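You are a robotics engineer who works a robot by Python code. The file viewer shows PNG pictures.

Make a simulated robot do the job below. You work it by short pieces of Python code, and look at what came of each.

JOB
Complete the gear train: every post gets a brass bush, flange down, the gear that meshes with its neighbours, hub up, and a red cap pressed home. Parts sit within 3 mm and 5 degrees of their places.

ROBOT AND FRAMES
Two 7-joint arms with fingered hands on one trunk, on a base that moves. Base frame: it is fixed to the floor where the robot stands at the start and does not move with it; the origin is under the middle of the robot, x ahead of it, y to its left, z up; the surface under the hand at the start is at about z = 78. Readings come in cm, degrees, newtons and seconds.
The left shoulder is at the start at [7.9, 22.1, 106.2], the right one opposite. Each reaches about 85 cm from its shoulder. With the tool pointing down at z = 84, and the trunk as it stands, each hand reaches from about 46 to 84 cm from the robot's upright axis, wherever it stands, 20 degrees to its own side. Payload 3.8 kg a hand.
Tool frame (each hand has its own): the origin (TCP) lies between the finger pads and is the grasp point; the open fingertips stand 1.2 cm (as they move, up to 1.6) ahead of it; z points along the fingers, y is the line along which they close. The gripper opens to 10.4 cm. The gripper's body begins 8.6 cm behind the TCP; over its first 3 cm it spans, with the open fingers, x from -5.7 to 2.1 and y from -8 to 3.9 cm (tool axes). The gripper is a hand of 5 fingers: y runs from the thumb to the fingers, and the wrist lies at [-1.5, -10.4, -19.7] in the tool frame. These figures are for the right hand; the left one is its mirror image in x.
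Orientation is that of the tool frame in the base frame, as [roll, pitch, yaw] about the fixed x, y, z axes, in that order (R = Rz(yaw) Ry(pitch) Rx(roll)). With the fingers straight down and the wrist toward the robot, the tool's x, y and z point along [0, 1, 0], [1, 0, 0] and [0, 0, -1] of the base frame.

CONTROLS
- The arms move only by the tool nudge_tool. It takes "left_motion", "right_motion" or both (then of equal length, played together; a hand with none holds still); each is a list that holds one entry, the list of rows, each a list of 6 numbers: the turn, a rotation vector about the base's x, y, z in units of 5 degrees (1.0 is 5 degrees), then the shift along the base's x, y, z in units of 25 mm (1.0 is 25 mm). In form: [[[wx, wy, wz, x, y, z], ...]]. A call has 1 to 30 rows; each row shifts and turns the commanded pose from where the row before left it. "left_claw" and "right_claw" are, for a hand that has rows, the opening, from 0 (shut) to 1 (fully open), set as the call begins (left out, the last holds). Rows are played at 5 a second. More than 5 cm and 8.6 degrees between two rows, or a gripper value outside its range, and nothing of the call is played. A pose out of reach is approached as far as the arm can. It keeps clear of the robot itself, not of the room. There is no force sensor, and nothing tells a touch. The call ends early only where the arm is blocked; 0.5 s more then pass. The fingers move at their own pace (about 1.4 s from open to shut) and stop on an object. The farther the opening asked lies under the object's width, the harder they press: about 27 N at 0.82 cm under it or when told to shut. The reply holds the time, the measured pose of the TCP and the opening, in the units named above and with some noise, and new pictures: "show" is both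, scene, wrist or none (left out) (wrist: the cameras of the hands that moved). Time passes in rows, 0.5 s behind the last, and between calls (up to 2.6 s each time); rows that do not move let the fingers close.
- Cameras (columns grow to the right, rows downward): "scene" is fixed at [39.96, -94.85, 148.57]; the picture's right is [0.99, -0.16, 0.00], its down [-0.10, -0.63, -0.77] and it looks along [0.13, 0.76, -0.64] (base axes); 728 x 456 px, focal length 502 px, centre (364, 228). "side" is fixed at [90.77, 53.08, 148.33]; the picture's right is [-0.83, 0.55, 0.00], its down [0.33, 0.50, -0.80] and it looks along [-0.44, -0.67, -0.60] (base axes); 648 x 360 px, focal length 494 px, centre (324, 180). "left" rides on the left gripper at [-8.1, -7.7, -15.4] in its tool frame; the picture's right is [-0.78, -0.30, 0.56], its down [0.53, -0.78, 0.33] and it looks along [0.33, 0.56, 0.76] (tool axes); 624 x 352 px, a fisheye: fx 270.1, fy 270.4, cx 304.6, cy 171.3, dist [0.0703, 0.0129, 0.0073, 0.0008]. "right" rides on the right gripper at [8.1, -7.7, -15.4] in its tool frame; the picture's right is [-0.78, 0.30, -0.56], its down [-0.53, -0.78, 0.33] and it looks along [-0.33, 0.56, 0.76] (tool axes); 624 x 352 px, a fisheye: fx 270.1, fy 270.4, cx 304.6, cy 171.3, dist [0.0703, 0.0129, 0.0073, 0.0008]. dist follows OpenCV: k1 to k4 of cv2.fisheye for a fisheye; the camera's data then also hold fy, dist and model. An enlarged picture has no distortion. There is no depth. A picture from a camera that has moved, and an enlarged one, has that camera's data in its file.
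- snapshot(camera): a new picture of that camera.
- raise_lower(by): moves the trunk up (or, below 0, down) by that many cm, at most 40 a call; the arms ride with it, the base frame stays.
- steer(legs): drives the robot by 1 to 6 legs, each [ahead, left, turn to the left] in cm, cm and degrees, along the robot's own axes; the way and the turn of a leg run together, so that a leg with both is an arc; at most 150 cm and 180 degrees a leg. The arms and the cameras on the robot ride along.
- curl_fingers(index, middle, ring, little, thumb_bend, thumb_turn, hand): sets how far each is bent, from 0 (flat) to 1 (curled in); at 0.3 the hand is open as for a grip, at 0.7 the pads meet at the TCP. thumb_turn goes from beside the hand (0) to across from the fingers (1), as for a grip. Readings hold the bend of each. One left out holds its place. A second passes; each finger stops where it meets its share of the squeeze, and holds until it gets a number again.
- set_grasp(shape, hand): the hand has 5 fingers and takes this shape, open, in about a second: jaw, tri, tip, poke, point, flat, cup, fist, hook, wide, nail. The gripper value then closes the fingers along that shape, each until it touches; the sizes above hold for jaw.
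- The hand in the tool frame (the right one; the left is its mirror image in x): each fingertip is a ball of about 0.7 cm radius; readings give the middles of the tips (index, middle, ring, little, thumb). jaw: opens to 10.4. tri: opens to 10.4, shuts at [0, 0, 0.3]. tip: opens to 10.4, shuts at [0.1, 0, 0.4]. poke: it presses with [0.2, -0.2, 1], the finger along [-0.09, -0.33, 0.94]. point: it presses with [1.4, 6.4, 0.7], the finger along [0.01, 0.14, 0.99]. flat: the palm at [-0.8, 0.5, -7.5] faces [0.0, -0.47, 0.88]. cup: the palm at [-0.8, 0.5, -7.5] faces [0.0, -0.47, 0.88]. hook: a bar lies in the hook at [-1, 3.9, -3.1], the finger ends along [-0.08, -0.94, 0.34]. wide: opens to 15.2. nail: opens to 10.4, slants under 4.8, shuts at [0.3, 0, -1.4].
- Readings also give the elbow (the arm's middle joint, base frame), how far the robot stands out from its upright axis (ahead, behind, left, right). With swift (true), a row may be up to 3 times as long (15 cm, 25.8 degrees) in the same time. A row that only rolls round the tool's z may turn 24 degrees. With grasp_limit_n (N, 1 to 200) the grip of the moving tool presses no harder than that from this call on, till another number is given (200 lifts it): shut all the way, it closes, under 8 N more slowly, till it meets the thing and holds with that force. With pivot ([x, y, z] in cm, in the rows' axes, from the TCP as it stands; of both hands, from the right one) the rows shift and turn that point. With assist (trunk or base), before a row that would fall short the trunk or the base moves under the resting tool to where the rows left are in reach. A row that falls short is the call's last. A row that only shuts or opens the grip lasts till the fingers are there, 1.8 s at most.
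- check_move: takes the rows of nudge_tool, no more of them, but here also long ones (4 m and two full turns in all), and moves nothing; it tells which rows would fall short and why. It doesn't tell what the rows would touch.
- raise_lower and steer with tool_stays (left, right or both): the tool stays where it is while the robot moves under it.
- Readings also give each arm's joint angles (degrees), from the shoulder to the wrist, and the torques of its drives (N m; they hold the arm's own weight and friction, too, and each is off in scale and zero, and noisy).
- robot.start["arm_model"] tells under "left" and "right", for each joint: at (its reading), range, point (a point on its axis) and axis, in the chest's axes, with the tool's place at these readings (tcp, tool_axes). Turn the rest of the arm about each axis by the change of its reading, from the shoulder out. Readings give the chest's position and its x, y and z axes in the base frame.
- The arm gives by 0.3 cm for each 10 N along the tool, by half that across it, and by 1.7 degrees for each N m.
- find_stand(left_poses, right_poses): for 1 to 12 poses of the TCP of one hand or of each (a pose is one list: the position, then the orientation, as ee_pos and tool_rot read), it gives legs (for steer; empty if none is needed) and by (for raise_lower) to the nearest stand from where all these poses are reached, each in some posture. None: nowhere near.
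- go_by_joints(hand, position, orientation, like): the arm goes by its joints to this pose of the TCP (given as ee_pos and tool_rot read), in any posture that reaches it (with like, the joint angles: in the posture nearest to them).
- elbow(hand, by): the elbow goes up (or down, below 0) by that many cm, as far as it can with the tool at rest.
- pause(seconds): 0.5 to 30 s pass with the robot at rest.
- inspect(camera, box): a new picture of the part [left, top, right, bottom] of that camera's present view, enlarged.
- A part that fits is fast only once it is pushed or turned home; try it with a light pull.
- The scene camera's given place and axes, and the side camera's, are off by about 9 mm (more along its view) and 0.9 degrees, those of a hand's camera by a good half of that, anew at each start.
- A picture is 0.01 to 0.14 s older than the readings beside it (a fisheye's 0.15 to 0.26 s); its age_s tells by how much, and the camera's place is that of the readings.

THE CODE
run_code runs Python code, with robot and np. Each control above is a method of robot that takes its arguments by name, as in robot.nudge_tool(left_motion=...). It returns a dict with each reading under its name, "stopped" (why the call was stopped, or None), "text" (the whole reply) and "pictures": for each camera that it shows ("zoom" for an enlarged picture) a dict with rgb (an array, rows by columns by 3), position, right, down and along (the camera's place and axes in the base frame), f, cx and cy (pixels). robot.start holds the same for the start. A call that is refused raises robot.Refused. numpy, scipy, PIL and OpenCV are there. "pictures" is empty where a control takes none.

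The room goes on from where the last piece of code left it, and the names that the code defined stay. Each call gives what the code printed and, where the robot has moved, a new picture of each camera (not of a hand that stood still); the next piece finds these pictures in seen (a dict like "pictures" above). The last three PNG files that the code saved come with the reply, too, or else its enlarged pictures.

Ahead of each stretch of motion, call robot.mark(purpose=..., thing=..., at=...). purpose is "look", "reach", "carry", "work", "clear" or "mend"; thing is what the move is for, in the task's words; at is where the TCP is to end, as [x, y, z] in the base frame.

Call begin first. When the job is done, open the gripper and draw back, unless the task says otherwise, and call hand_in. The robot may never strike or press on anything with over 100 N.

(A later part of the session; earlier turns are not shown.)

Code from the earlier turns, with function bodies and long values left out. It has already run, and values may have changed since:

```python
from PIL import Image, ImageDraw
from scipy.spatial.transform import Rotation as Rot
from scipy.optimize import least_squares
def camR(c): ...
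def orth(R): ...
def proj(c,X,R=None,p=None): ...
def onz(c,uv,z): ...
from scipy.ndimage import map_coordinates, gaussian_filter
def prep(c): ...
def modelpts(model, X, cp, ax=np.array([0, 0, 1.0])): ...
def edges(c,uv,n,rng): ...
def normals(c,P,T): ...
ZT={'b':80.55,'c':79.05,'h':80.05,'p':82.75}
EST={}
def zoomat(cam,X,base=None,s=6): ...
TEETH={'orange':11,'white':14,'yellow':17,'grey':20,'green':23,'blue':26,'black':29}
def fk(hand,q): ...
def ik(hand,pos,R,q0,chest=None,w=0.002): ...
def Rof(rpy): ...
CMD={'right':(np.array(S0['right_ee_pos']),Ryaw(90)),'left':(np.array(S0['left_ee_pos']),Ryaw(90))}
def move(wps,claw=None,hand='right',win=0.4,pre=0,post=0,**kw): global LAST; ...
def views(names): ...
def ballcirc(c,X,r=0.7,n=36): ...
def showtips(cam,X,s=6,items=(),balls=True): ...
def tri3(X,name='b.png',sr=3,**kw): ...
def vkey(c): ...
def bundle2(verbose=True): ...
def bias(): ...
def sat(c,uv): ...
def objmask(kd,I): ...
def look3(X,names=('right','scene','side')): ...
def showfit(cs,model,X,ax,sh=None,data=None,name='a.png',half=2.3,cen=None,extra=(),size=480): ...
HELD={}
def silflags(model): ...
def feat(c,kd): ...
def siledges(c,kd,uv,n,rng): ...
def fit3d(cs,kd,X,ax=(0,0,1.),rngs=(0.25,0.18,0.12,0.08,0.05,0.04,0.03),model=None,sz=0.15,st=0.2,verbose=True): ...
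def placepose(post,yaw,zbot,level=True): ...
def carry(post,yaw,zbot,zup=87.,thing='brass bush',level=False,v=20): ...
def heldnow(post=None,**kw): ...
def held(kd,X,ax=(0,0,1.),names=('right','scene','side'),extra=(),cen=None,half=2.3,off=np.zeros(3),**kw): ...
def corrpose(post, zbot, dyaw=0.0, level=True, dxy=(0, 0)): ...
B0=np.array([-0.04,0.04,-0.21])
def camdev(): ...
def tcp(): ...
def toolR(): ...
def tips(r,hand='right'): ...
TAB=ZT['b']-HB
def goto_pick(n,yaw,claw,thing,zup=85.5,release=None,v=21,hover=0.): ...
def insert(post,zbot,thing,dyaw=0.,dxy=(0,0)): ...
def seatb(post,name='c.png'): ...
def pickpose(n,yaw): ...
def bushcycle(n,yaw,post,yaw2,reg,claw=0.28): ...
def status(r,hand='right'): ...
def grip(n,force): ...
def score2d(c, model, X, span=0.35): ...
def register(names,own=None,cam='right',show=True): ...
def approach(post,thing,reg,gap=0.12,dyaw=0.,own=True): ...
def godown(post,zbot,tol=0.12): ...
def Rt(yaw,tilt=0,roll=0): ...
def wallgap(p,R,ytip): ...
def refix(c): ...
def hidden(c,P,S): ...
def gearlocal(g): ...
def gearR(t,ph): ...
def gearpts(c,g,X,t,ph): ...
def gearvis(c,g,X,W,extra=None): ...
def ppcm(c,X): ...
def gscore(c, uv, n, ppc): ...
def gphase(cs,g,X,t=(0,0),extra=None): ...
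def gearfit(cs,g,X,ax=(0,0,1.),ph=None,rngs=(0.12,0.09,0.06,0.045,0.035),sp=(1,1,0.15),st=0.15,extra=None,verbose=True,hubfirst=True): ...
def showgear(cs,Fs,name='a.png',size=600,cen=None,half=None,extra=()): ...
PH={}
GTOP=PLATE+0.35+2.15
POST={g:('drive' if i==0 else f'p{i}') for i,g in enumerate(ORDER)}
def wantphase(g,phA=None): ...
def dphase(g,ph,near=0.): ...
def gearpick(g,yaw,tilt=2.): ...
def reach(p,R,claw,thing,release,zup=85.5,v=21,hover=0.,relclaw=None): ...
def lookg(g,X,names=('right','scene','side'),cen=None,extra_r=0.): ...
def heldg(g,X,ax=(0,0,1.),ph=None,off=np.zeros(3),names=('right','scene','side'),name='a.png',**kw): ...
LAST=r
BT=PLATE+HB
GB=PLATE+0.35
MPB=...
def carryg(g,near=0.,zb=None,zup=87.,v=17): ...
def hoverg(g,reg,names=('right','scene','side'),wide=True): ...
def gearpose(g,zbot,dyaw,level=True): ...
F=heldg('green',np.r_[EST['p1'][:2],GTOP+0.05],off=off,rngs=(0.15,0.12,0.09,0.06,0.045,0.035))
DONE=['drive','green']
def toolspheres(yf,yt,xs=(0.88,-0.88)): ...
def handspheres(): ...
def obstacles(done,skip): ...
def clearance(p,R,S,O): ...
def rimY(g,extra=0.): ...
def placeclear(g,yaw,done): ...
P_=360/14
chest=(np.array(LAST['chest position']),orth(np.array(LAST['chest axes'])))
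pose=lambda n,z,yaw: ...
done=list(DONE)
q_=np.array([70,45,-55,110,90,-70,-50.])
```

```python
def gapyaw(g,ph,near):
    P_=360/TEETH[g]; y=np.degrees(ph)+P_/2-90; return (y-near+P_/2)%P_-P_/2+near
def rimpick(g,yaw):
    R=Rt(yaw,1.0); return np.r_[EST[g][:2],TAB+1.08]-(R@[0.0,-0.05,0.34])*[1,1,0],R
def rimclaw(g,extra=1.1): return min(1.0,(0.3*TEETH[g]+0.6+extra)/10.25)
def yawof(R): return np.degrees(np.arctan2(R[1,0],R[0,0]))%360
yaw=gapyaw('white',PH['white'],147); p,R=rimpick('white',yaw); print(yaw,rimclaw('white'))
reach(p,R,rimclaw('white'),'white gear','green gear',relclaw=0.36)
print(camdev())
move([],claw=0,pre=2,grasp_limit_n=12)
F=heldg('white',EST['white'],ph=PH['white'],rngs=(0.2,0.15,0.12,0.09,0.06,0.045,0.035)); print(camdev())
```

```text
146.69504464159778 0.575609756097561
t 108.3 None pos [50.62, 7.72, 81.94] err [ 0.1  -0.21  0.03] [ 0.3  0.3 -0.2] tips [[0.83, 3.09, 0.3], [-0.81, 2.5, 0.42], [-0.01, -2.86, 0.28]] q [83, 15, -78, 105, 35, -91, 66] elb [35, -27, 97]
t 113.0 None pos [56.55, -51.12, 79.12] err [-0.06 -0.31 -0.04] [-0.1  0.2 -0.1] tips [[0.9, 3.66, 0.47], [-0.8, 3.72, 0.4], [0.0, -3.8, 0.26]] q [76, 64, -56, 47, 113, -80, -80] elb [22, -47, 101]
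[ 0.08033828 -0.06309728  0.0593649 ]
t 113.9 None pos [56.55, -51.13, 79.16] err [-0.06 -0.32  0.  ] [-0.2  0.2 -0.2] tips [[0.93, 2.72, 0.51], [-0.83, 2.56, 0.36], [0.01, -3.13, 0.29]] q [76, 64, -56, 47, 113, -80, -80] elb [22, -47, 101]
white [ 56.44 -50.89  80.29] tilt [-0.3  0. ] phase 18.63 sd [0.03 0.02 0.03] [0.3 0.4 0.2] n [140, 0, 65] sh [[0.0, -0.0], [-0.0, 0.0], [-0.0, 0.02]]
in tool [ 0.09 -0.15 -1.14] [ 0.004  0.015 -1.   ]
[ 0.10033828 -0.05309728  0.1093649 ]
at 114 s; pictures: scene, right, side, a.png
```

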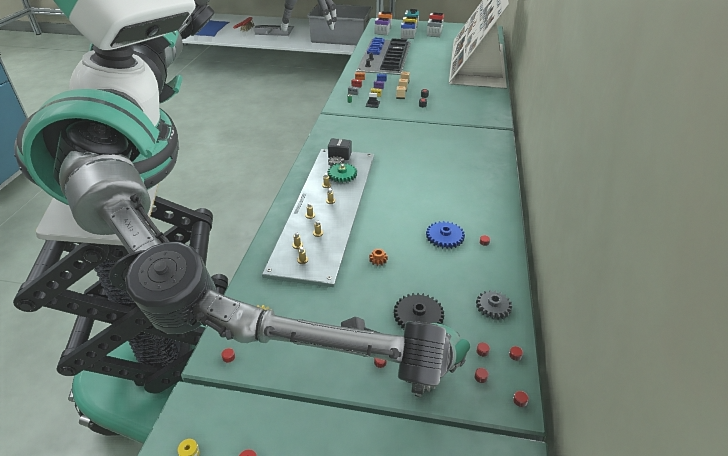

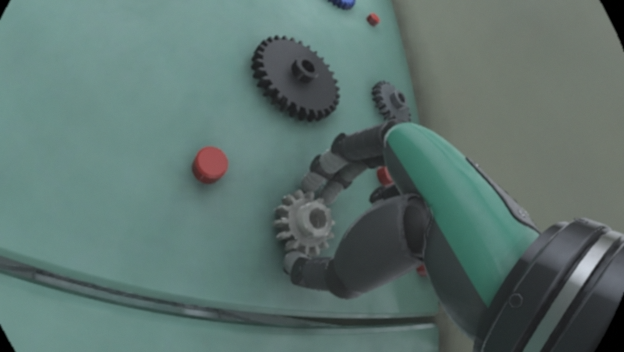

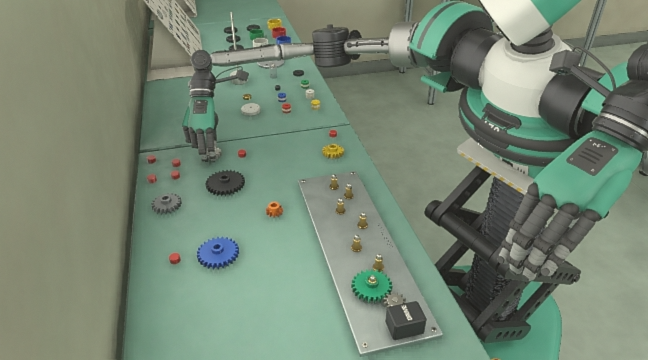

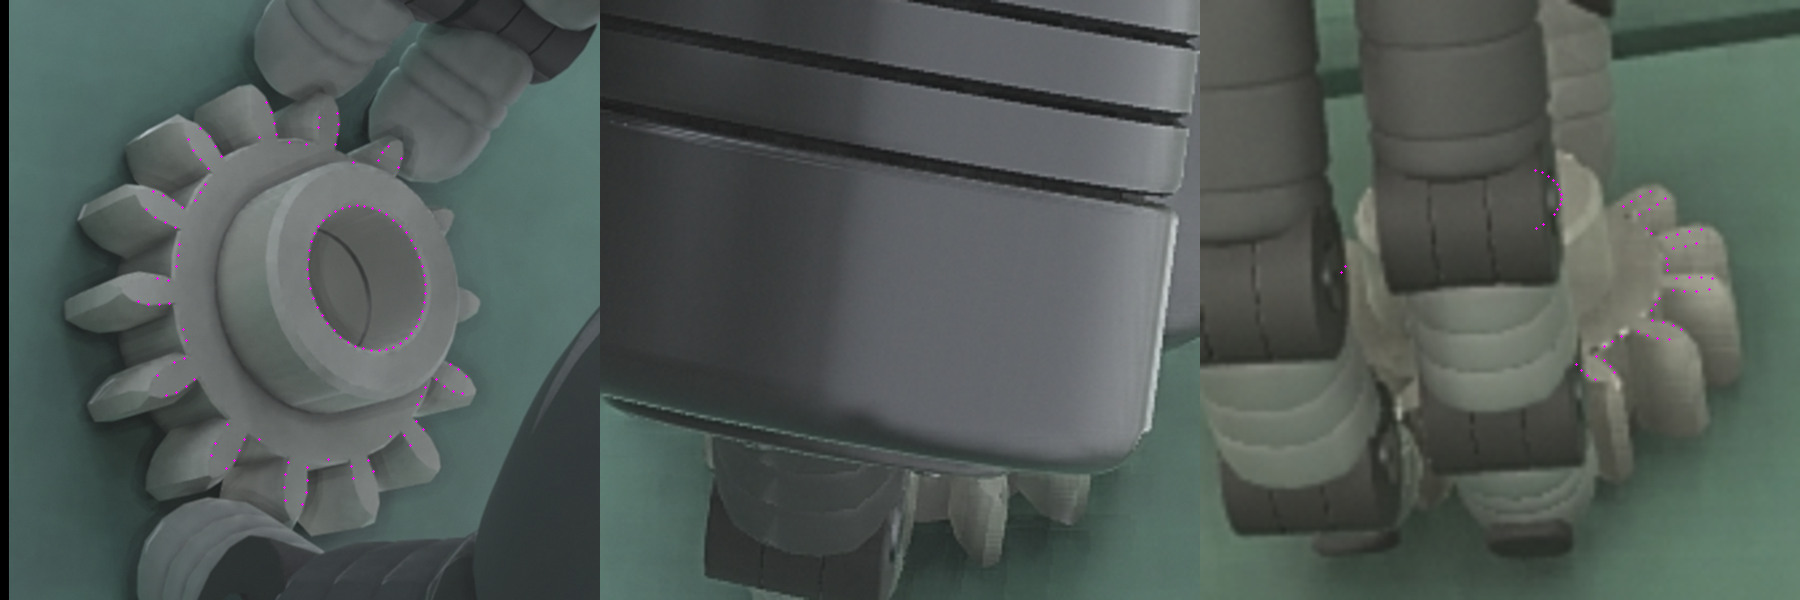

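```python
def placedphase(g,names=('scene','side'),off=np.zeros(3),extra=None,name=None,guess=False):
    X=np.r_[EST[POST[g]][:2],GTOP]; cs=lookg(g,X,names)
    for c in cs:
        if c['name']=='right': c['position']=c['position']-off
    F=gearfit(cs,g,X,ph=PH[g] if guess else None,sp=(0.1,0.1,0.15),st=0.03,extra=extra); PH[g]=F['ph']
    if name: showgear(cs,[F],name,size=420)
    print('   over seat',round(F['X'][2]-GTOP,2),'xy',(F['X']-X)[:2].round(2)); return F
placedphase('green',name='b.png')
def carryg(g,yawto,zb=None,zup=86.,v=17,pre=1):
    p0,R0=CMD['right']; dy=dphase(g,HELD['ph'],yawto-yawof(R0)); zb=ZT['p']+0.35 if zb is None else zb
    Rl=Rot.from_rotvec(np.cross(HELD['ax'],[0,0,1.])).as_matrix()@R0; Rz=lambda a:Rot.from_rotvec([0,0,np.radians(a)]).as_matrix()
    R=Rz(dy)@Rl
    p=np.r_[EST[POST[g]][:2],zb]-R@(HELD['p']-2.15*HELD['a']); print('turn',round(dy,1),'yaw',round(yawof(R),1))
    robot.mark(purpose='carry',thing=g+' gear',at=p.tolist())
    d=(p-p0)*[1,1,0]; u=d/np.linalg.norm(d)
    return move([(np.r_[p0[:2],p0[2]+2.8],R0,7),(np.r_[p0[:2],zup]+3*u,Rz(dy*0.1)@R0,13),(np.r_[p[:2],zup]-B0*[1,1,0],R,v),(p-B0,R,5)],win=0.6,pre=pre)
carryg('white',228)
F,bot=hoverg('white',['p3'])
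```

```text
green [50.55  7.89 81.83] tilt [ 0.1 -0.2] phase 13.39 sd [0.03 0.04 0.04] [0.1 0.1 0.1] n [285, 272] sh [[-0.01, 0.01], [-0.0, -0.01]]
   over seat 0.03 xy [-0.01 -0.02]
turn 87.9 yaw 234.6
t 119.6 None pos [45.98, 4.29, 84.16] err [-0.13 -0.27  0.03] [-0.1  0.1  0.1] tips [[0.99, 2.51, 0.37], [-0.89, 2.28, 0.39], [0.02, -2.75, 0.35]] q [88, 14, -71, 76, 109, -96, -81] elb [36, -27, 99]
   p3 [ 0.13 -0.16  0.  ] 0.9 0.73
hand view offset [0. 0. 0.] 0
white [46.06  4.02 85.31] tilt [0.4 0.8] phase 6.47 sd [0.02 0.03 0.03] [0.3 0.3 0.2] n [151, 59, 33] sh [[0.01, -0.0], [0.01, 0.06], [0.01, -0.01]]
in tool [ 0.48 -0.25 -1.19] [-0.012  0.017 -1.   ]
bottom - post [-0.15 -0.4   0.4 ] turn left -2.74
at 120 s; pictures: scene, right, side, b.png, a.png
```

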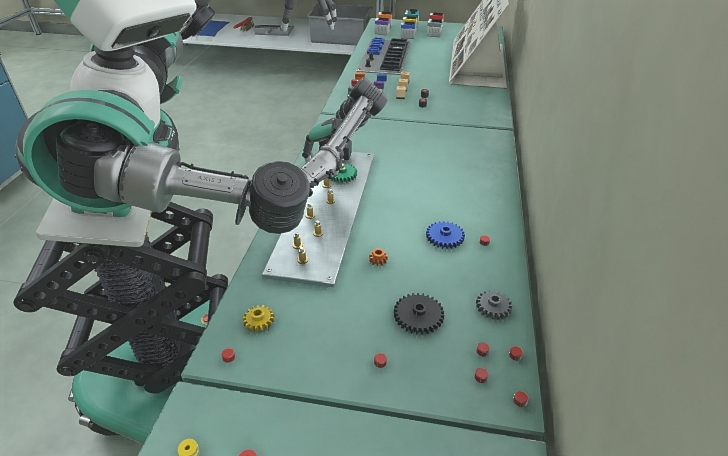

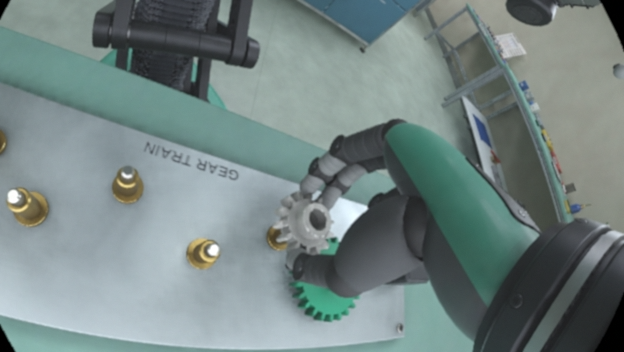

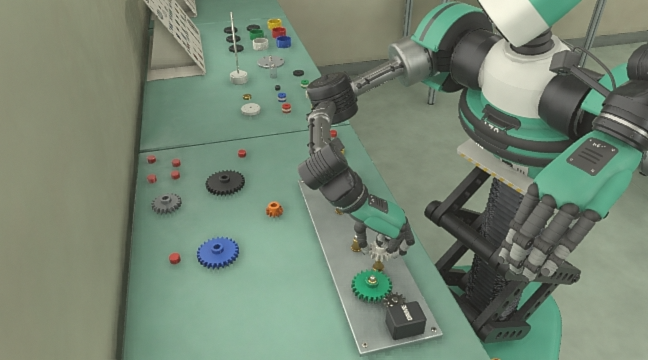

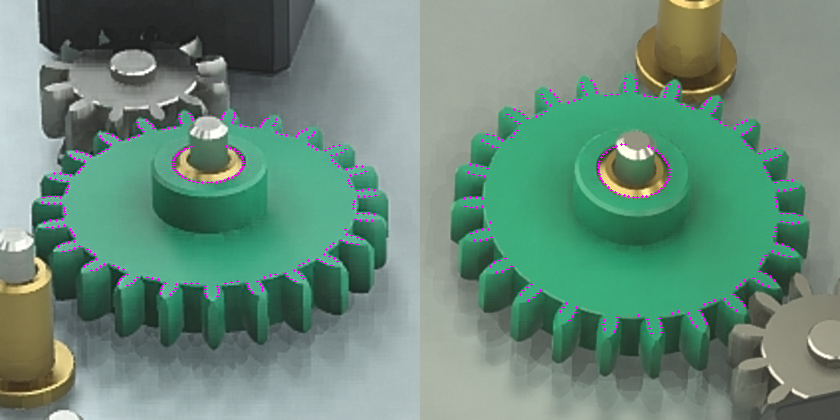

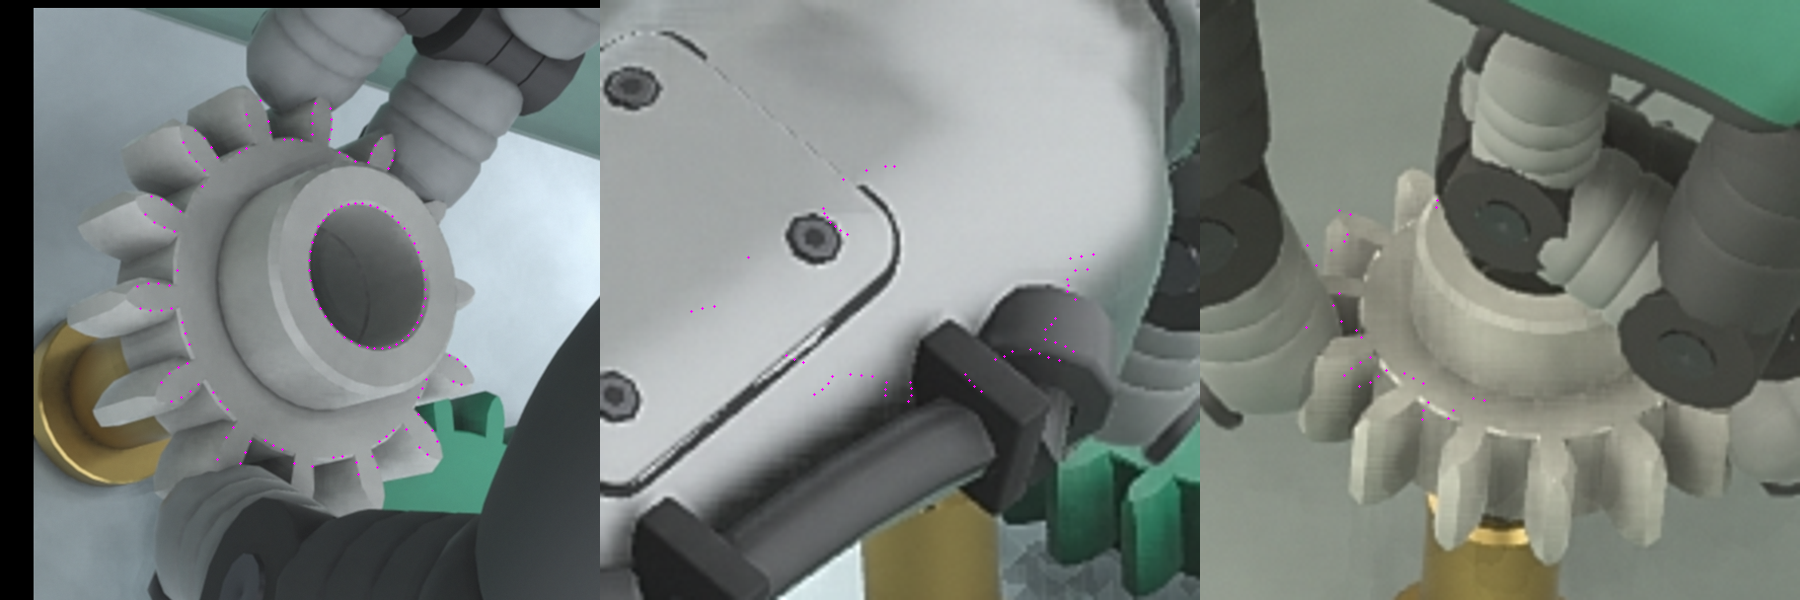

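```python
def handspheres():
    t=np.array(LAST['right_fingertips']); S=toolspheres(t[:2,1].mean(),t[4,1]); S=np.c_[tcp()+S[:,:3]@toolR().T,S[:,3]+0.05]
    w=tcp()+toolR()@[-1.5,-10.4,-19.7]; e=np.array(LAST['right_elbow']); s=np.linspace(0,1,14)[:,None]
    return np.vstack([S,np.c_[w*(1-s)+e*s,np.full(14,3.6)],np.r_[e,6.5]])
def applyw(c,w):
    R=orth(camR(c)); o=dict(c); o['right'],o['down'],o['along']=Rot.from_rotvec(w[:3]).as_matrix()@R; o['position']=c['position']+w[3:]; return o
def fit2dv(c,model,X,extra=None,rngs=(5,3,2,2)):
    # like fit2d with a coarse search first, leaving out what the hand hides
    S=handspheres() if extra is None else np.vstack([handspheres(),extra]); g=prep(c)
    P,T=modelpts(model,X,c['position']); uv,n=normals(c,P,T); H,W=g[0].shape
    v=~hidden(c,P,S)&(uv[:,0]>8)&(uv[:,1]>8)&(uv[:,0]<W-8)&(uv[:,1]<H-8)
    if v.sum()<18: return None
    uv,n=uv[v],n[v]; ppc=ppcm(c,X); a=np.arange(-0.4*ppc,0.4*ppc+1,1.5); Sh=np.stack(np.meshgrid(a,a),-1).reshape(-1,1,2); pts=uv[None]+Sh
    f=lambda q:np.stack([map_coordinates(ch,[q[...,1]-.5,q[...,0]-.5],order=1,mode='nearest') for ch in g],-1)
    sh=Sh[np.sqrt(np.linalg.norm(f(pts+1.5*n)-f(pts-1.5*n),axis=-1)).mean(1).argmax(),0]
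    for rg in rngs:
        d,b,ok=edges(c,uv+sh,n,rg); r=least_squares(lambda s:(n[ok]@s-d[ok]),[0,0],loss='cauchy',f_scale=0.8); sh=sh+r.x
    Pm=P[v].mean(0); return Pm,proj(c,Pm)[0]+sh,np.median(np.abs(r.fun))/ppc,ok.mean(),n[ok].T@n[ok]/ok.sum(),ppc
MFL=[('c',1.08,-3.44,-88,88,30),('c',1.06,-3.14,95,140,6),('c',1.06,-3.14,-140,-95,6),('l',0.687,-1.5,-2.6,8)]
def register6(items,extra=None,show=True):
    base=robot.snapshot(camera='right')['pictures']['right']; D=[]
    for it in items:
        if it in TEETH:
            X=np.r_[EST[POST[it]][:2],GTOP]; c=lookg(it,X,('right',))
            if not c: continue
            c=c[0]; best=None; hub=gearlocal(it)[2]; W,uv,n=gearpts(c,it,X,(0,0),PH[it]); v=gearvis(c,it,X,W,extra)&~hub
            if v.sum()<25: continue
            ppc=ppcm(c,X); a=np.arange(-0.4*ppc,0.4*ppc+1,1.5); Sh=np.stack(np.meshgrid(a,a),-1).reshape(-1,1,2); pts=uv[v][None]+Sh; n=n[v]
            f=lambda q:np.stack([map_coordinates(ch,[q[...,1]-.5,q[...,0]-.5],order=1,mode='nearest') for ch in prep(c)],-1)
            A,B=f(pts-1.8*n),f(pts+1.8*n); sc=np.sqrt(np.linalg.norm(A-B,axis=-1)).mean(1)-0.08*np.abs(A-np.median(A,1,keepdims=True)).mean((1,2)); sh=Sh[sc.argmax(),0]
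            for rg in (3,2,2):
                d,b,ok=edges(c,uv[v]+sh,n,rg); r=least_squares(lambda s:(n[ok]@s-d[ok]),[0,0],loss='cauchy',f_scale=0.8); sh=sh+r.x
            Pm=W[v].mean(0); o=(Pm,proj(c,Pm)[0]+sh,np.median(np.abs(r.fun))/ppc,ok.mean(),n[ok].T@n[ok]/ok.sum(),ppc)
        else:
            n_,model=(it,MPB) if isinstance(it,str) else it
            c=zoomat('right',EST[n_]-[0,0,1.8],base,s=4.5)
            if c is None: continue
            o=fit2dv(c,model,EST[n_],extra)
            if o is None: continue
        if show: print('  ',it if isinstance(it,str) else it[0],(onz(c,o[1],o[0][2])-o[0])[:2].round(2),'res',round(o[2],3),round(o[3],2))
        if o[2]<0.02 and o[3]>0.6: D.append((c,)+o)
    def res(w):
        out=[w[:3]/np.radians(0.15),w[3:]/0.15]
        for c,Pm,u,e,ok,I,ppc in D: out.append(np.linalg.cholesky(2*I+1e-6*np.eye(2)).T@(proj(applyw(c,w),Pm)[0]-u)/ppc/0.025)
        return np.concatenate(out)
    f=least_squares(res,np.zeros(6),x_scale=[.003]*3+[.1]*3,loss='soft_l1',f_scale=1.5); print('hand view fix',np.degrees(f.x[:3]).round(2),f.x[3:].round(2),'n',len(D),'res',np.abs(f.fun[6:]).round(1).tolist()); return f.x
def gearblock(g,X,zs=(-1.55,)):
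    r=0.15*TEETH[g]+0.3; return np.array([np.r_[X+[0,0,-1.55]+rr*np.array([np.cos(a),np.sin(a),0]),0.8] for rr in np.arange(r-0.6,0,-0.8) for a in np.arange(0,2*np.pi,0.6/rr)]+[np.r_[X-[0,0,0.5],1.3]])
def hoverg(g,reg,names=('right','side','scene'),wide=True,sz=0.12):
    X=tcp()+toolR()@HELD['p']; ax=toolR()@HELD['a']; e=gearR(ax[:2]/ax[2],0).T@(toolR()@HELD['e']); ph=np.arctan2(e[1],e[0])
    w=register6(reg,gearblock(g,X)); cs=lookg(g,X,names); cs[0]=applyw(cs[0],w)
    # first in the hand view alone, then with the fixed views that see enough of the gear
    Xh=score2d(cs[0],[('c',0.728,0,-180,174,50)],X,0.6)
    F=gearfit(cs[:1],g,Xh,ax,ph,rngs=((0.18,0.14) if wide else ())+(0.1,0.07,0.05),sp=(1,1,0.05),verbose=False)
    cs=[c for i,c in enumerate(cs) if i==0 or gearvis(c,g,F['X'],gearpts(c,g,F['X'],F['t'],F['ph'])[0]).sum()>30]
    best=None
    if len(cs)>1:
        d=(F['X']-cs[0]['position']); d/=-d[2]; sc=[]; zs=np.arange(-0.3,0.31,0.03)
        for dz in zs:
            s=[]
            for c in cs[1:]:
                Xz=F['X']-d*dz; W,uv,n=gearpts(c,g,Xz,F['t'],F['ph']); v=gearvis(c,g,F['X'],W); s.append(gscore(c,uv[v],n[v],ppcm(c,Xz)))
            sc.append(np.concatenate(s).mean()*np.exp(-0.5*(dz/0.6)**2))
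        dz=zs[np.argmax(sc)]; print('dz',round(dz,2)); F['X']=F['X']-d*dz
    F=gearfit(cs,g,F['X'],F['ax'],F['ph'],rngs=(0.07,0.05,0.04,0.035),sp=(1,1,sz)); showgear(cs,[F],'a.png',extra=[(MFL,EST[POST[g]])],half=0.15*TEETH[g]+1.6,cen=F['X']-[0,0,2])
    HELD.update(kd='h',g=g,X=F['X'],ax=F['ax'],ph=F['ph'],p=toolR().T@(F['X']-tcp()),a=toolR().T@F['ax'],e=toolR().T@gearR(F['t'],F['ph'])[:,0],cs=cs,F=F)
    bot=F['X']-2.15*F['ax']; print('in tool',HELD['p'].round(2),HELD['a'].round(3),'bottom - post',(bot-EST[POST[g]]).round(2),'turn left',round(dphase(g,F['ph']),2)); return F,bot
F,bot=hoverg('white',['p3','p4','p5',('p2',MFL),'green'])
```

```text
Traceback (most recent call last):
  File "code55", line 69, in <module>
    F,bot=hoverg('white',['p3','p4','p5',('p2',MFL),'green'])
          ~~~~~~^^^^^^^^^^^^^^^^^^^^^^^^^^^^^^^^^^^^^^^^^^^^^
  File "code55", line 52, in hoverg
    w=register6(reg,gearblock(g,X)); cs=lookg(g,X,names); cs[0]=applyw(cs[0],w)
  File "code55", line 24, in register6
    if it in TEETH:
       ^^^^^^^^^^^
TypeError: unhashable type: 'list'
at 120 s; pictures: 488_zoom.png, 489_zoom.png, 490_zoom.png
```

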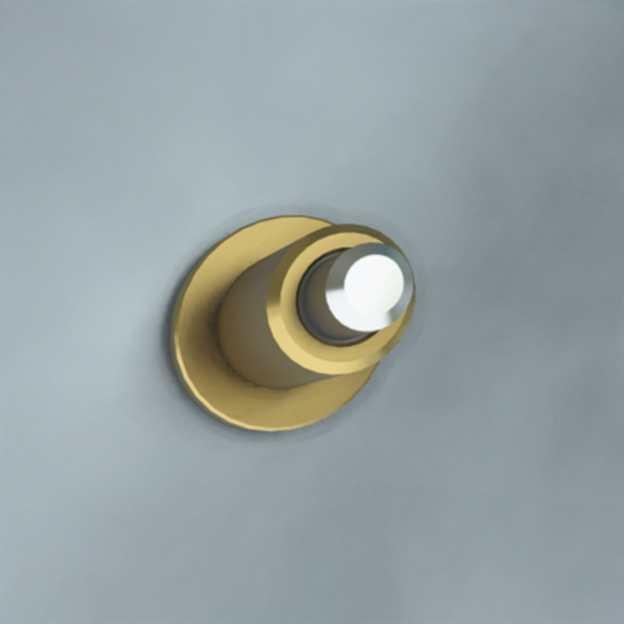

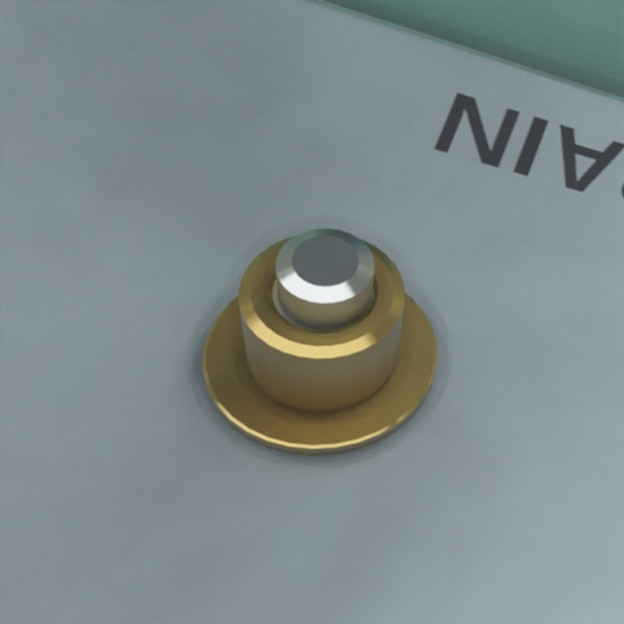

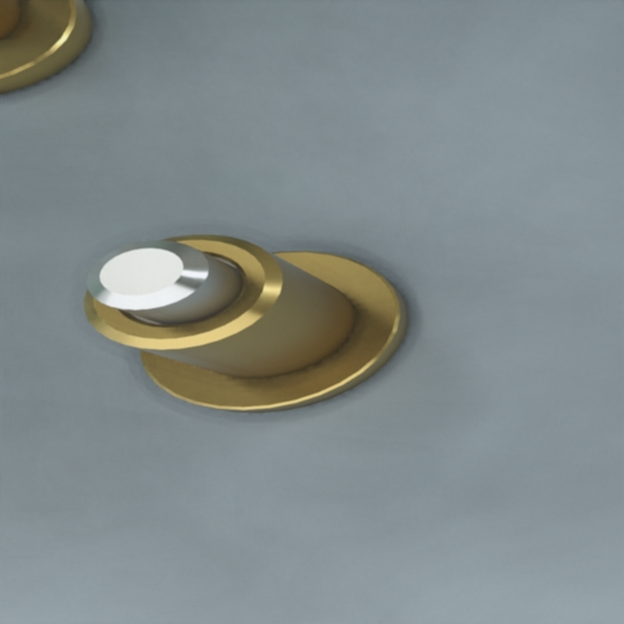

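```python
MFL=tuple(MFL); MPT=(('c',0.268,0,-180,170,30),('c',0.395,-0.138,-100,100,20),('c',0.39,-0.13,120,240,10))
PT=lambda *n:[(a,MPT) for a in n]
F,bot=hoverg('white',PT('p3','p4','p5')+[('p2',MFL),'green'])
```

```text
hand view fix [0. 0. 0.] [0. 0. 0.] n 0 res []
dz -0.3
white [45.99  4.3  85.02] tilt [-2.9 -0.5] phase 7.87 sd [0.09 0.12 0.12] [2.3 1.3 0.8] n [0, 48] sh [[-0.0, 0.0], [0.0, -0.0]]
in tool [ 0.28 -0.04 -0.89] [ 0.041  0.051 -0.998] bottom - post [-0.09 -0.07  0.11] turn left -4.15
at 120 s; pictures: a.png
```

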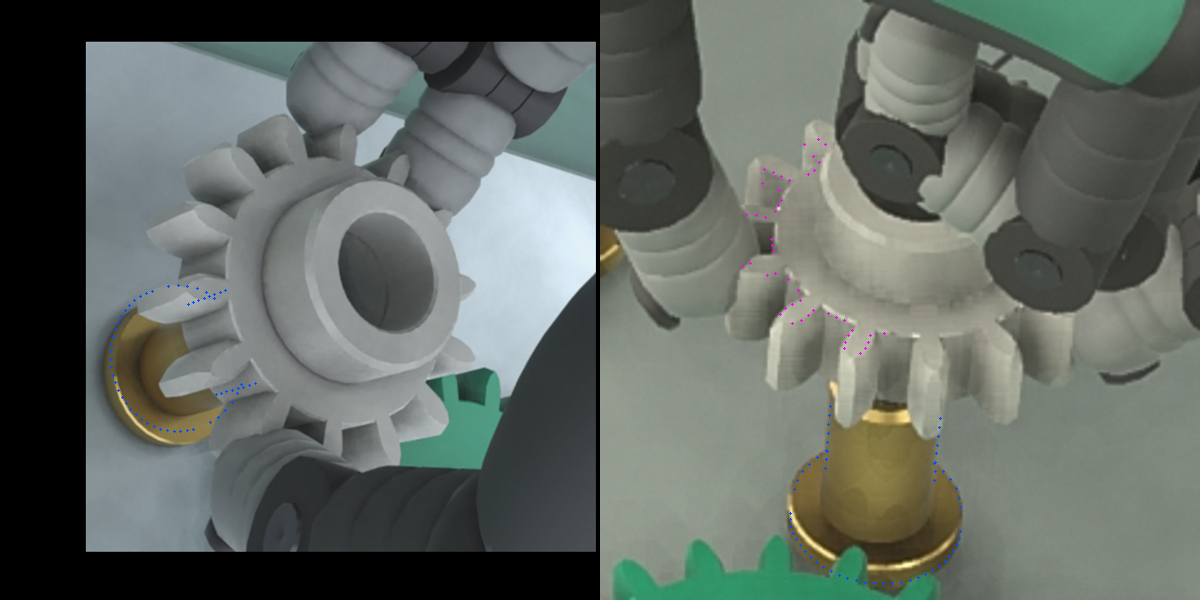

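```python
def hidden(c,P,S):
    v=P-c['position']; L=np.linalg.norm(v,axis=1); v=v/L[:,None]; d=S[:,:3]-c['position']
    keep=np.linalg.norm(d,axis=1)>S[:,3]+4.5 if c['name']=='right' else np.ones(len(S),bool); d=d[keep]; s=v@d.T
    return (((d**2).sum(1)[None]-s**2<S[keep,3]**2)&(s<L[:,None])&(s>0)).any(1)
HELD['p']=np.array([0.4,-0.2,-1.17]); HELD['a']=np.array([-0.012,0.017,-1.]); HELD['e']=toolR().T@gearR((0,0),np.radians(6.47))[:,0]
F,bot=hoverg('white',PT('p3','p4','p5')+[('p2',MFL),'green'])
```

```text
p3 [ 0.13 -0.16] res 0.009 0.92
   p4 [ 0.11 -0.14] res 0.007 0.97
   p5 [ 0.1  -0.15] res 0.007 0.78
   p2 [0.19 0.01] res 0.003 0.96
   green [ 0.23 -0.23] res 0.018 0.76
hand view fix [-0.11  0.06  0.21] [-0.14  0.16 -0.03] n 5 res [0.2, 0.6, 0.3, 0.3, 0.1, 0.3, 5.8, 0.1, 1.3, 2.1]
dz -0.24
white [45.89  4.29 85.16] tilt [0.9 0.7] phase 6.99 sd [0.02 0.03 0.03] [0.3 0.3 0.2] n [151, 58] sh [[0.0, -0.01], [-0.03, 0.05]]
in tool [ 0.35  0.04 -1.03] [-0.015  0.009 -1.   ] bottom - post [-0.34 -0.13  0.25] turn left -3.26
at 120 s; pictures: a.png
```

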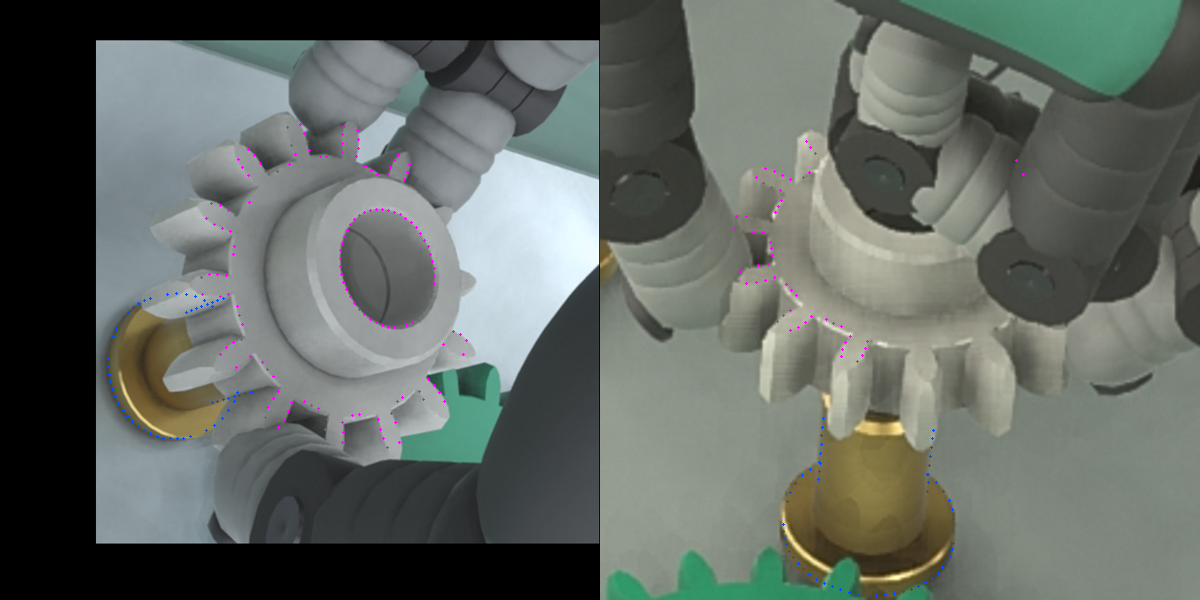

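```python
def approachg(g,zb=None,gain=0.85):
    zb=BT+0.22 if zb is None else zb
    dy=dphase(g,HELD['ph']); bot=HELD['X']-2.15*HELD['ax']; e=(bot-EST[POST[g]])[:2]
    p,R=corrpose(POST[g],zb,dy,dxy=(1-gain)*e); z1=max(bot[2]-0.08,ZT['p']+0.12)-zb
    robot.mark(purpose='carry',thing=g+' gear',at=(p+B0-[0,0,zb-GB]).tolist())
    move([(p+[0,0,z1],R,1.5,12),(p,R,3)])
approachg('white')
F,bot=hoverg('white',PT('p3','p4','p5')+['green'])
```

```text
t 120.8 None pos [46.57, 4.29, 83.3] err [ 0.18 -0.35  0.04] [ 0.1 -0.1  0.1] tips [[0.99, 2.51, 0.37], [-0.89, 2.28, 0.39], [0.02, -2.75, 0.35]] q [86, 16, -71, 78, 107, -93, -80] elb [36, -27, 98]
   p3 [ 0.17 -0.24] res 0.007 0.95
   p4 [ 0.18 -0.19] res 0.008 1.0
   p5 [ 0.16 -0.16] res 0.006 0.77
   green [ 0.23 -0.34] res 0.018 0.79
hand view fix [-0.21 -0.    0.16] [-0.14  0.19  0.08] n 4 res [0.0, 0.5, 0.0, 0.5, 0.2, 0.2, 0.2, 1.7]
dz -0.18
white [46.25  4.51 84.24] tilt [-0.2 -0.4] phase 3.81 sd [0.02 0.03 0.04] [0.5 0.3 0.3] n [130, 36] sh [[-0.0, -0.01], [-0.01, 0.04]]
in tool [ 0.17  0.04 -0.99] [-0.007  0.006 -1.   ] bottom - post [ 0.07  0.14 -0.67] turn left -0.09
at 121 s; pictures: scene, right, side, a.png
```

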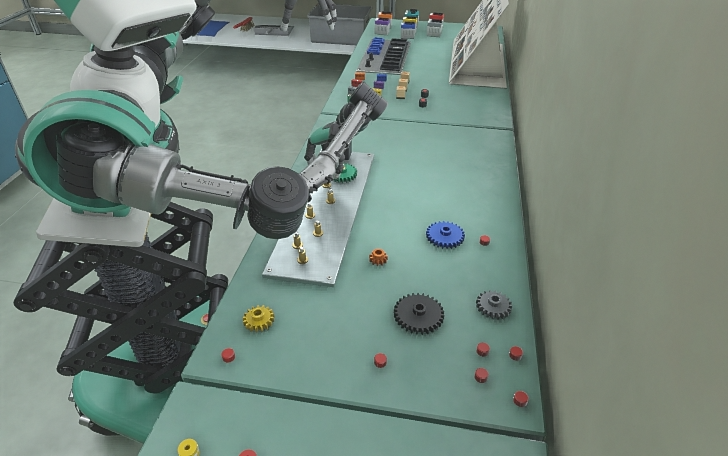

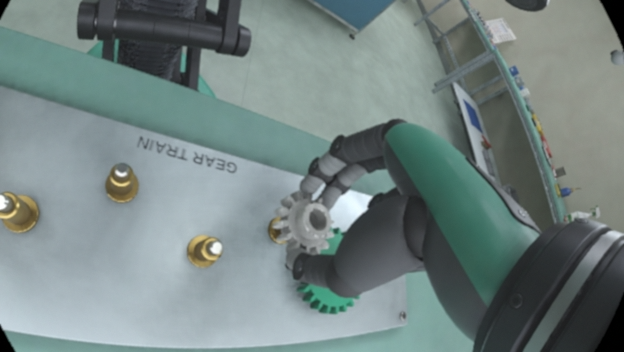

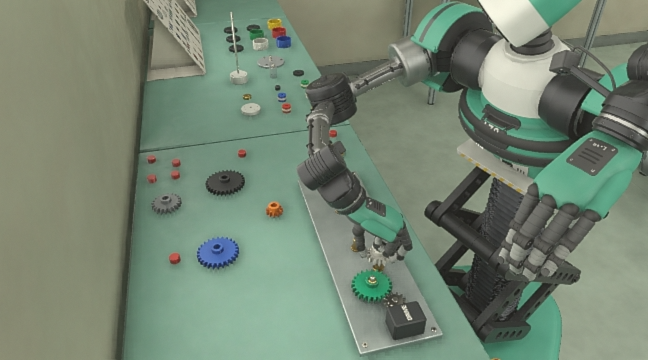

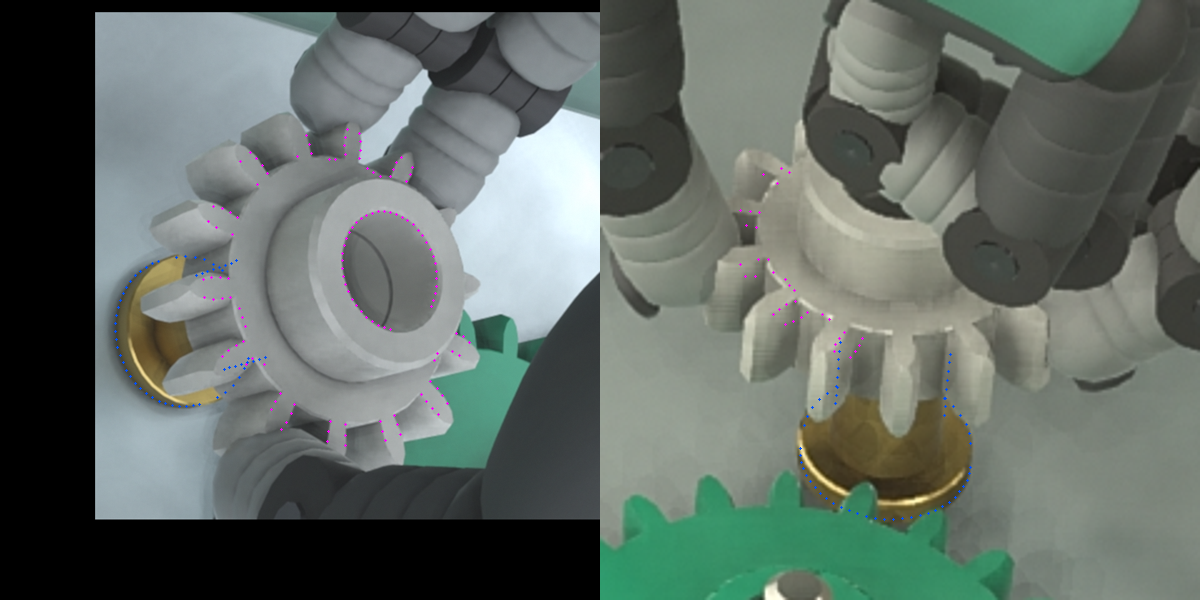

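```python
def outline(c,g,X,t,ph,size=900,half=3.4,cen=None):
    N=TEETH[g]; rp=0.15*N; R=gearR(t,ph); ppc=ppcm(c,X); q=proj(c,X-[0,0,1.8] if cen is None else cen)[0]; h=int(half*ppc); x0,y0=int(q[0]-h),int(q[1]-h); s=size/(2*h)
    im=Image.fromarray(c['rgb']).crop((x0,y0,x0+2*h,y0+2*h)).resize((size,size),Image.BICUBIC); a=np.array(im).astype(float); a=((a-a.min())/(a.max()-a.min())*255).astype(np.uint8); im=Image.fromarray(a); D=ImageDraw.Draw(im)
    def dots(P,col):
        for p in (proj(c,X+np.array(P)@R.T)-[x0,y0])*s: D.ellipse([p[0]-1.2,p[1]-1.2,p[0]+1.2,p[1]+1.2],fill=col)
    th=np.arange(60)*2*np.pi/60; circ=lambda r,z:np.c_[r*np.cos(th),r*np.sin(th),np.full(60,z)]
    dots(circ(1.185,-0.1),(255,0,255)); dots(circ(1.185,-0.963),(255,0,255)); dots(circ(rp-0.45,-0.963),(255,0,0))
    dots([[(rp+0.28)*np.cos(a),(rp+0.28)*np.sin(a),z] for a in np.arange(N)*2*np.pi/N for z in np.linspace(-1.15,-1.95,6)],(0,0,255))
    return np.array(im)
c=HELD['cs'][1]; d=F['X']-HELD['cs'][0]['position']; d/=-d[2]
Image.fromarray(np.hstack([outline(c,'white',F['X']-d*dz,F['t'],F['ph']) for dz in (0,0.2)])).save('a.png'); print(d)
```

```text
[-0.05009281  0.82824812 -1.        ]
at 121 s; pictures: a.png
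```

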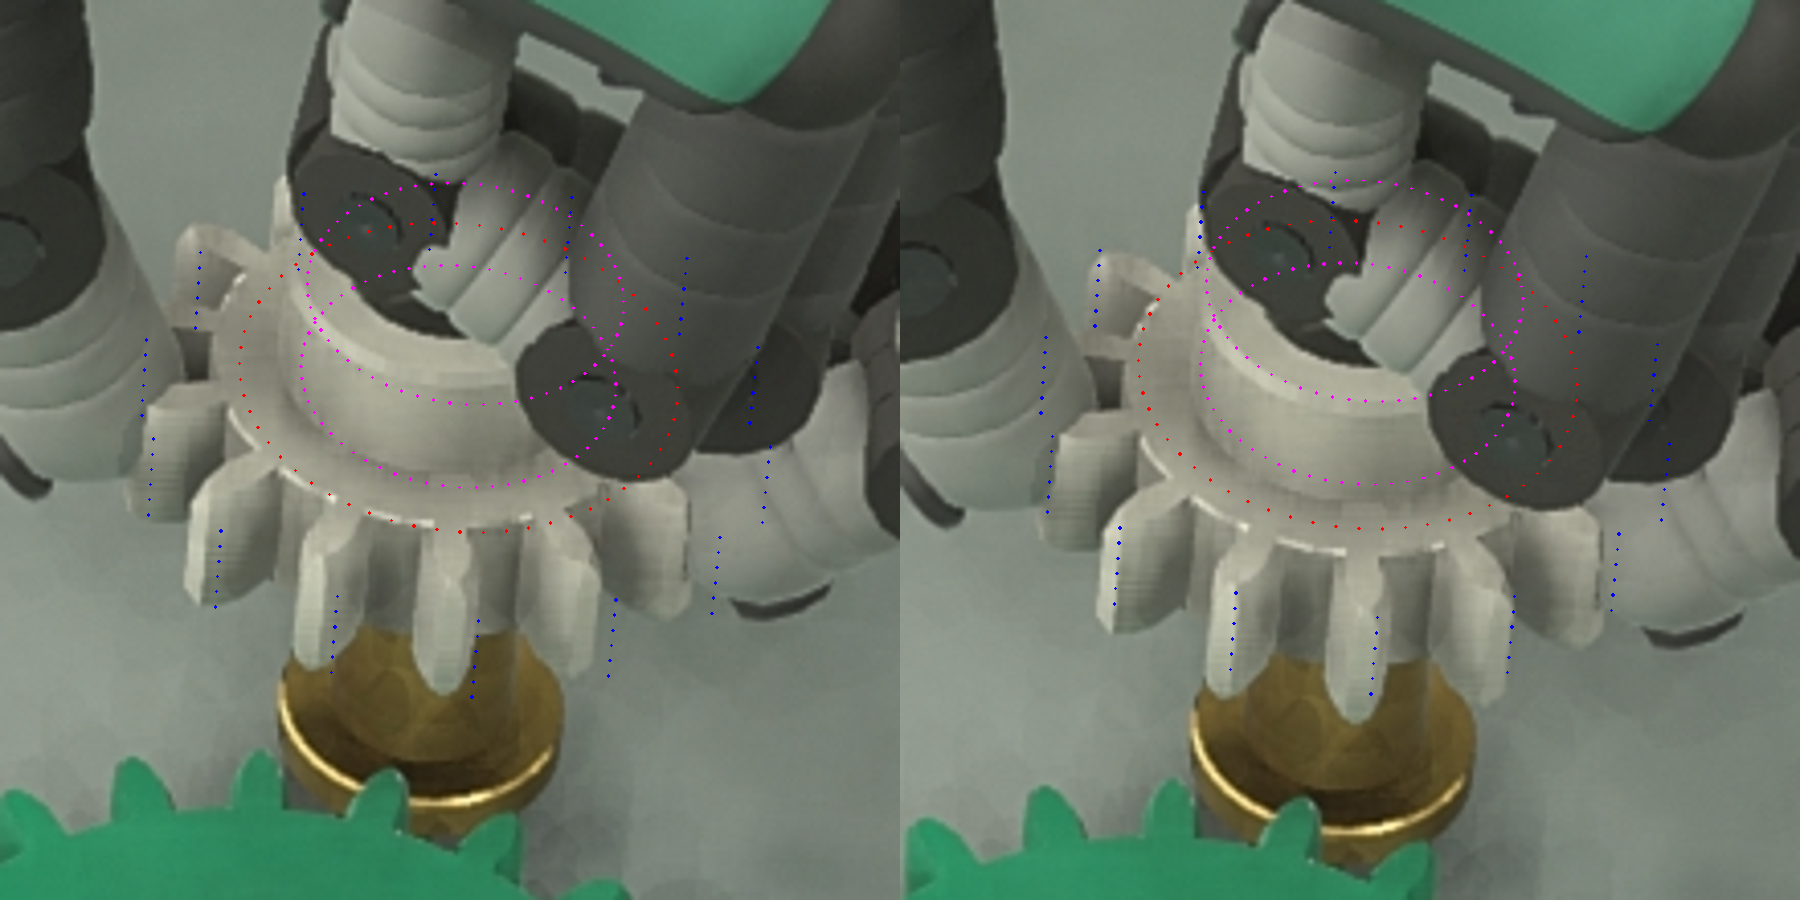

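```python
r=robot.pause(seconds=0.5); LAST=r; status(r)
F,bot=hoverg('white',PT('p3','p4','p5')+['green'])
Image.fromarray(np.hstack([outline(c,'white',F['X'],F['t'],F['ph'],700) for c in HELD['cs'][:2]])).save('a.png')
```

```text
t 121.3 None pos [46.56, 4.29, 83.31] err [ 0.17 -0.35  0.05] [ 0.1 -0.1  0.1] tips [[0.99, 2.51, 0.37], [-0.89, 2.28, 0.39], [0.02, -2.75, 0.35]] q [86, 16, -71, 78, 107, -93, -80] elb [36, -27, 98]
   p3 [ 0.13 -0.18] res 0.008 0.98
   p4 [ 0.11 -0.17] res 0.007 0.98
   p5 [ 0.1  -0.17] res 0.008 0.73
   green [ 0.22 -0.23] res 0.016 0.75
hand view fix [-0.2   0.02  0.15] [-0.11  0.17 -0.01] n 4 res [0.0, 0.5, 0.1, 0.6, 0.2, 0.2, 0.1, 1.7]
dz -0.0
white [46.31  4.33 84.35] tilt [-0.2 -0.2] phase 3.75 sd [0.02 0.03 0.03] [0.4 0.3 0.2] n [141, 48] sh [[0.0, -0.01], [-0.02, 0.04]]
in tool [ 0.28 -0.11 -1.1 ] [-0.01   0.009 -1.   ] bottom - post [ 0.12 -0.05 -0.56] turn left -0.02
at 121 s; pictures: scene, side, a.png
```

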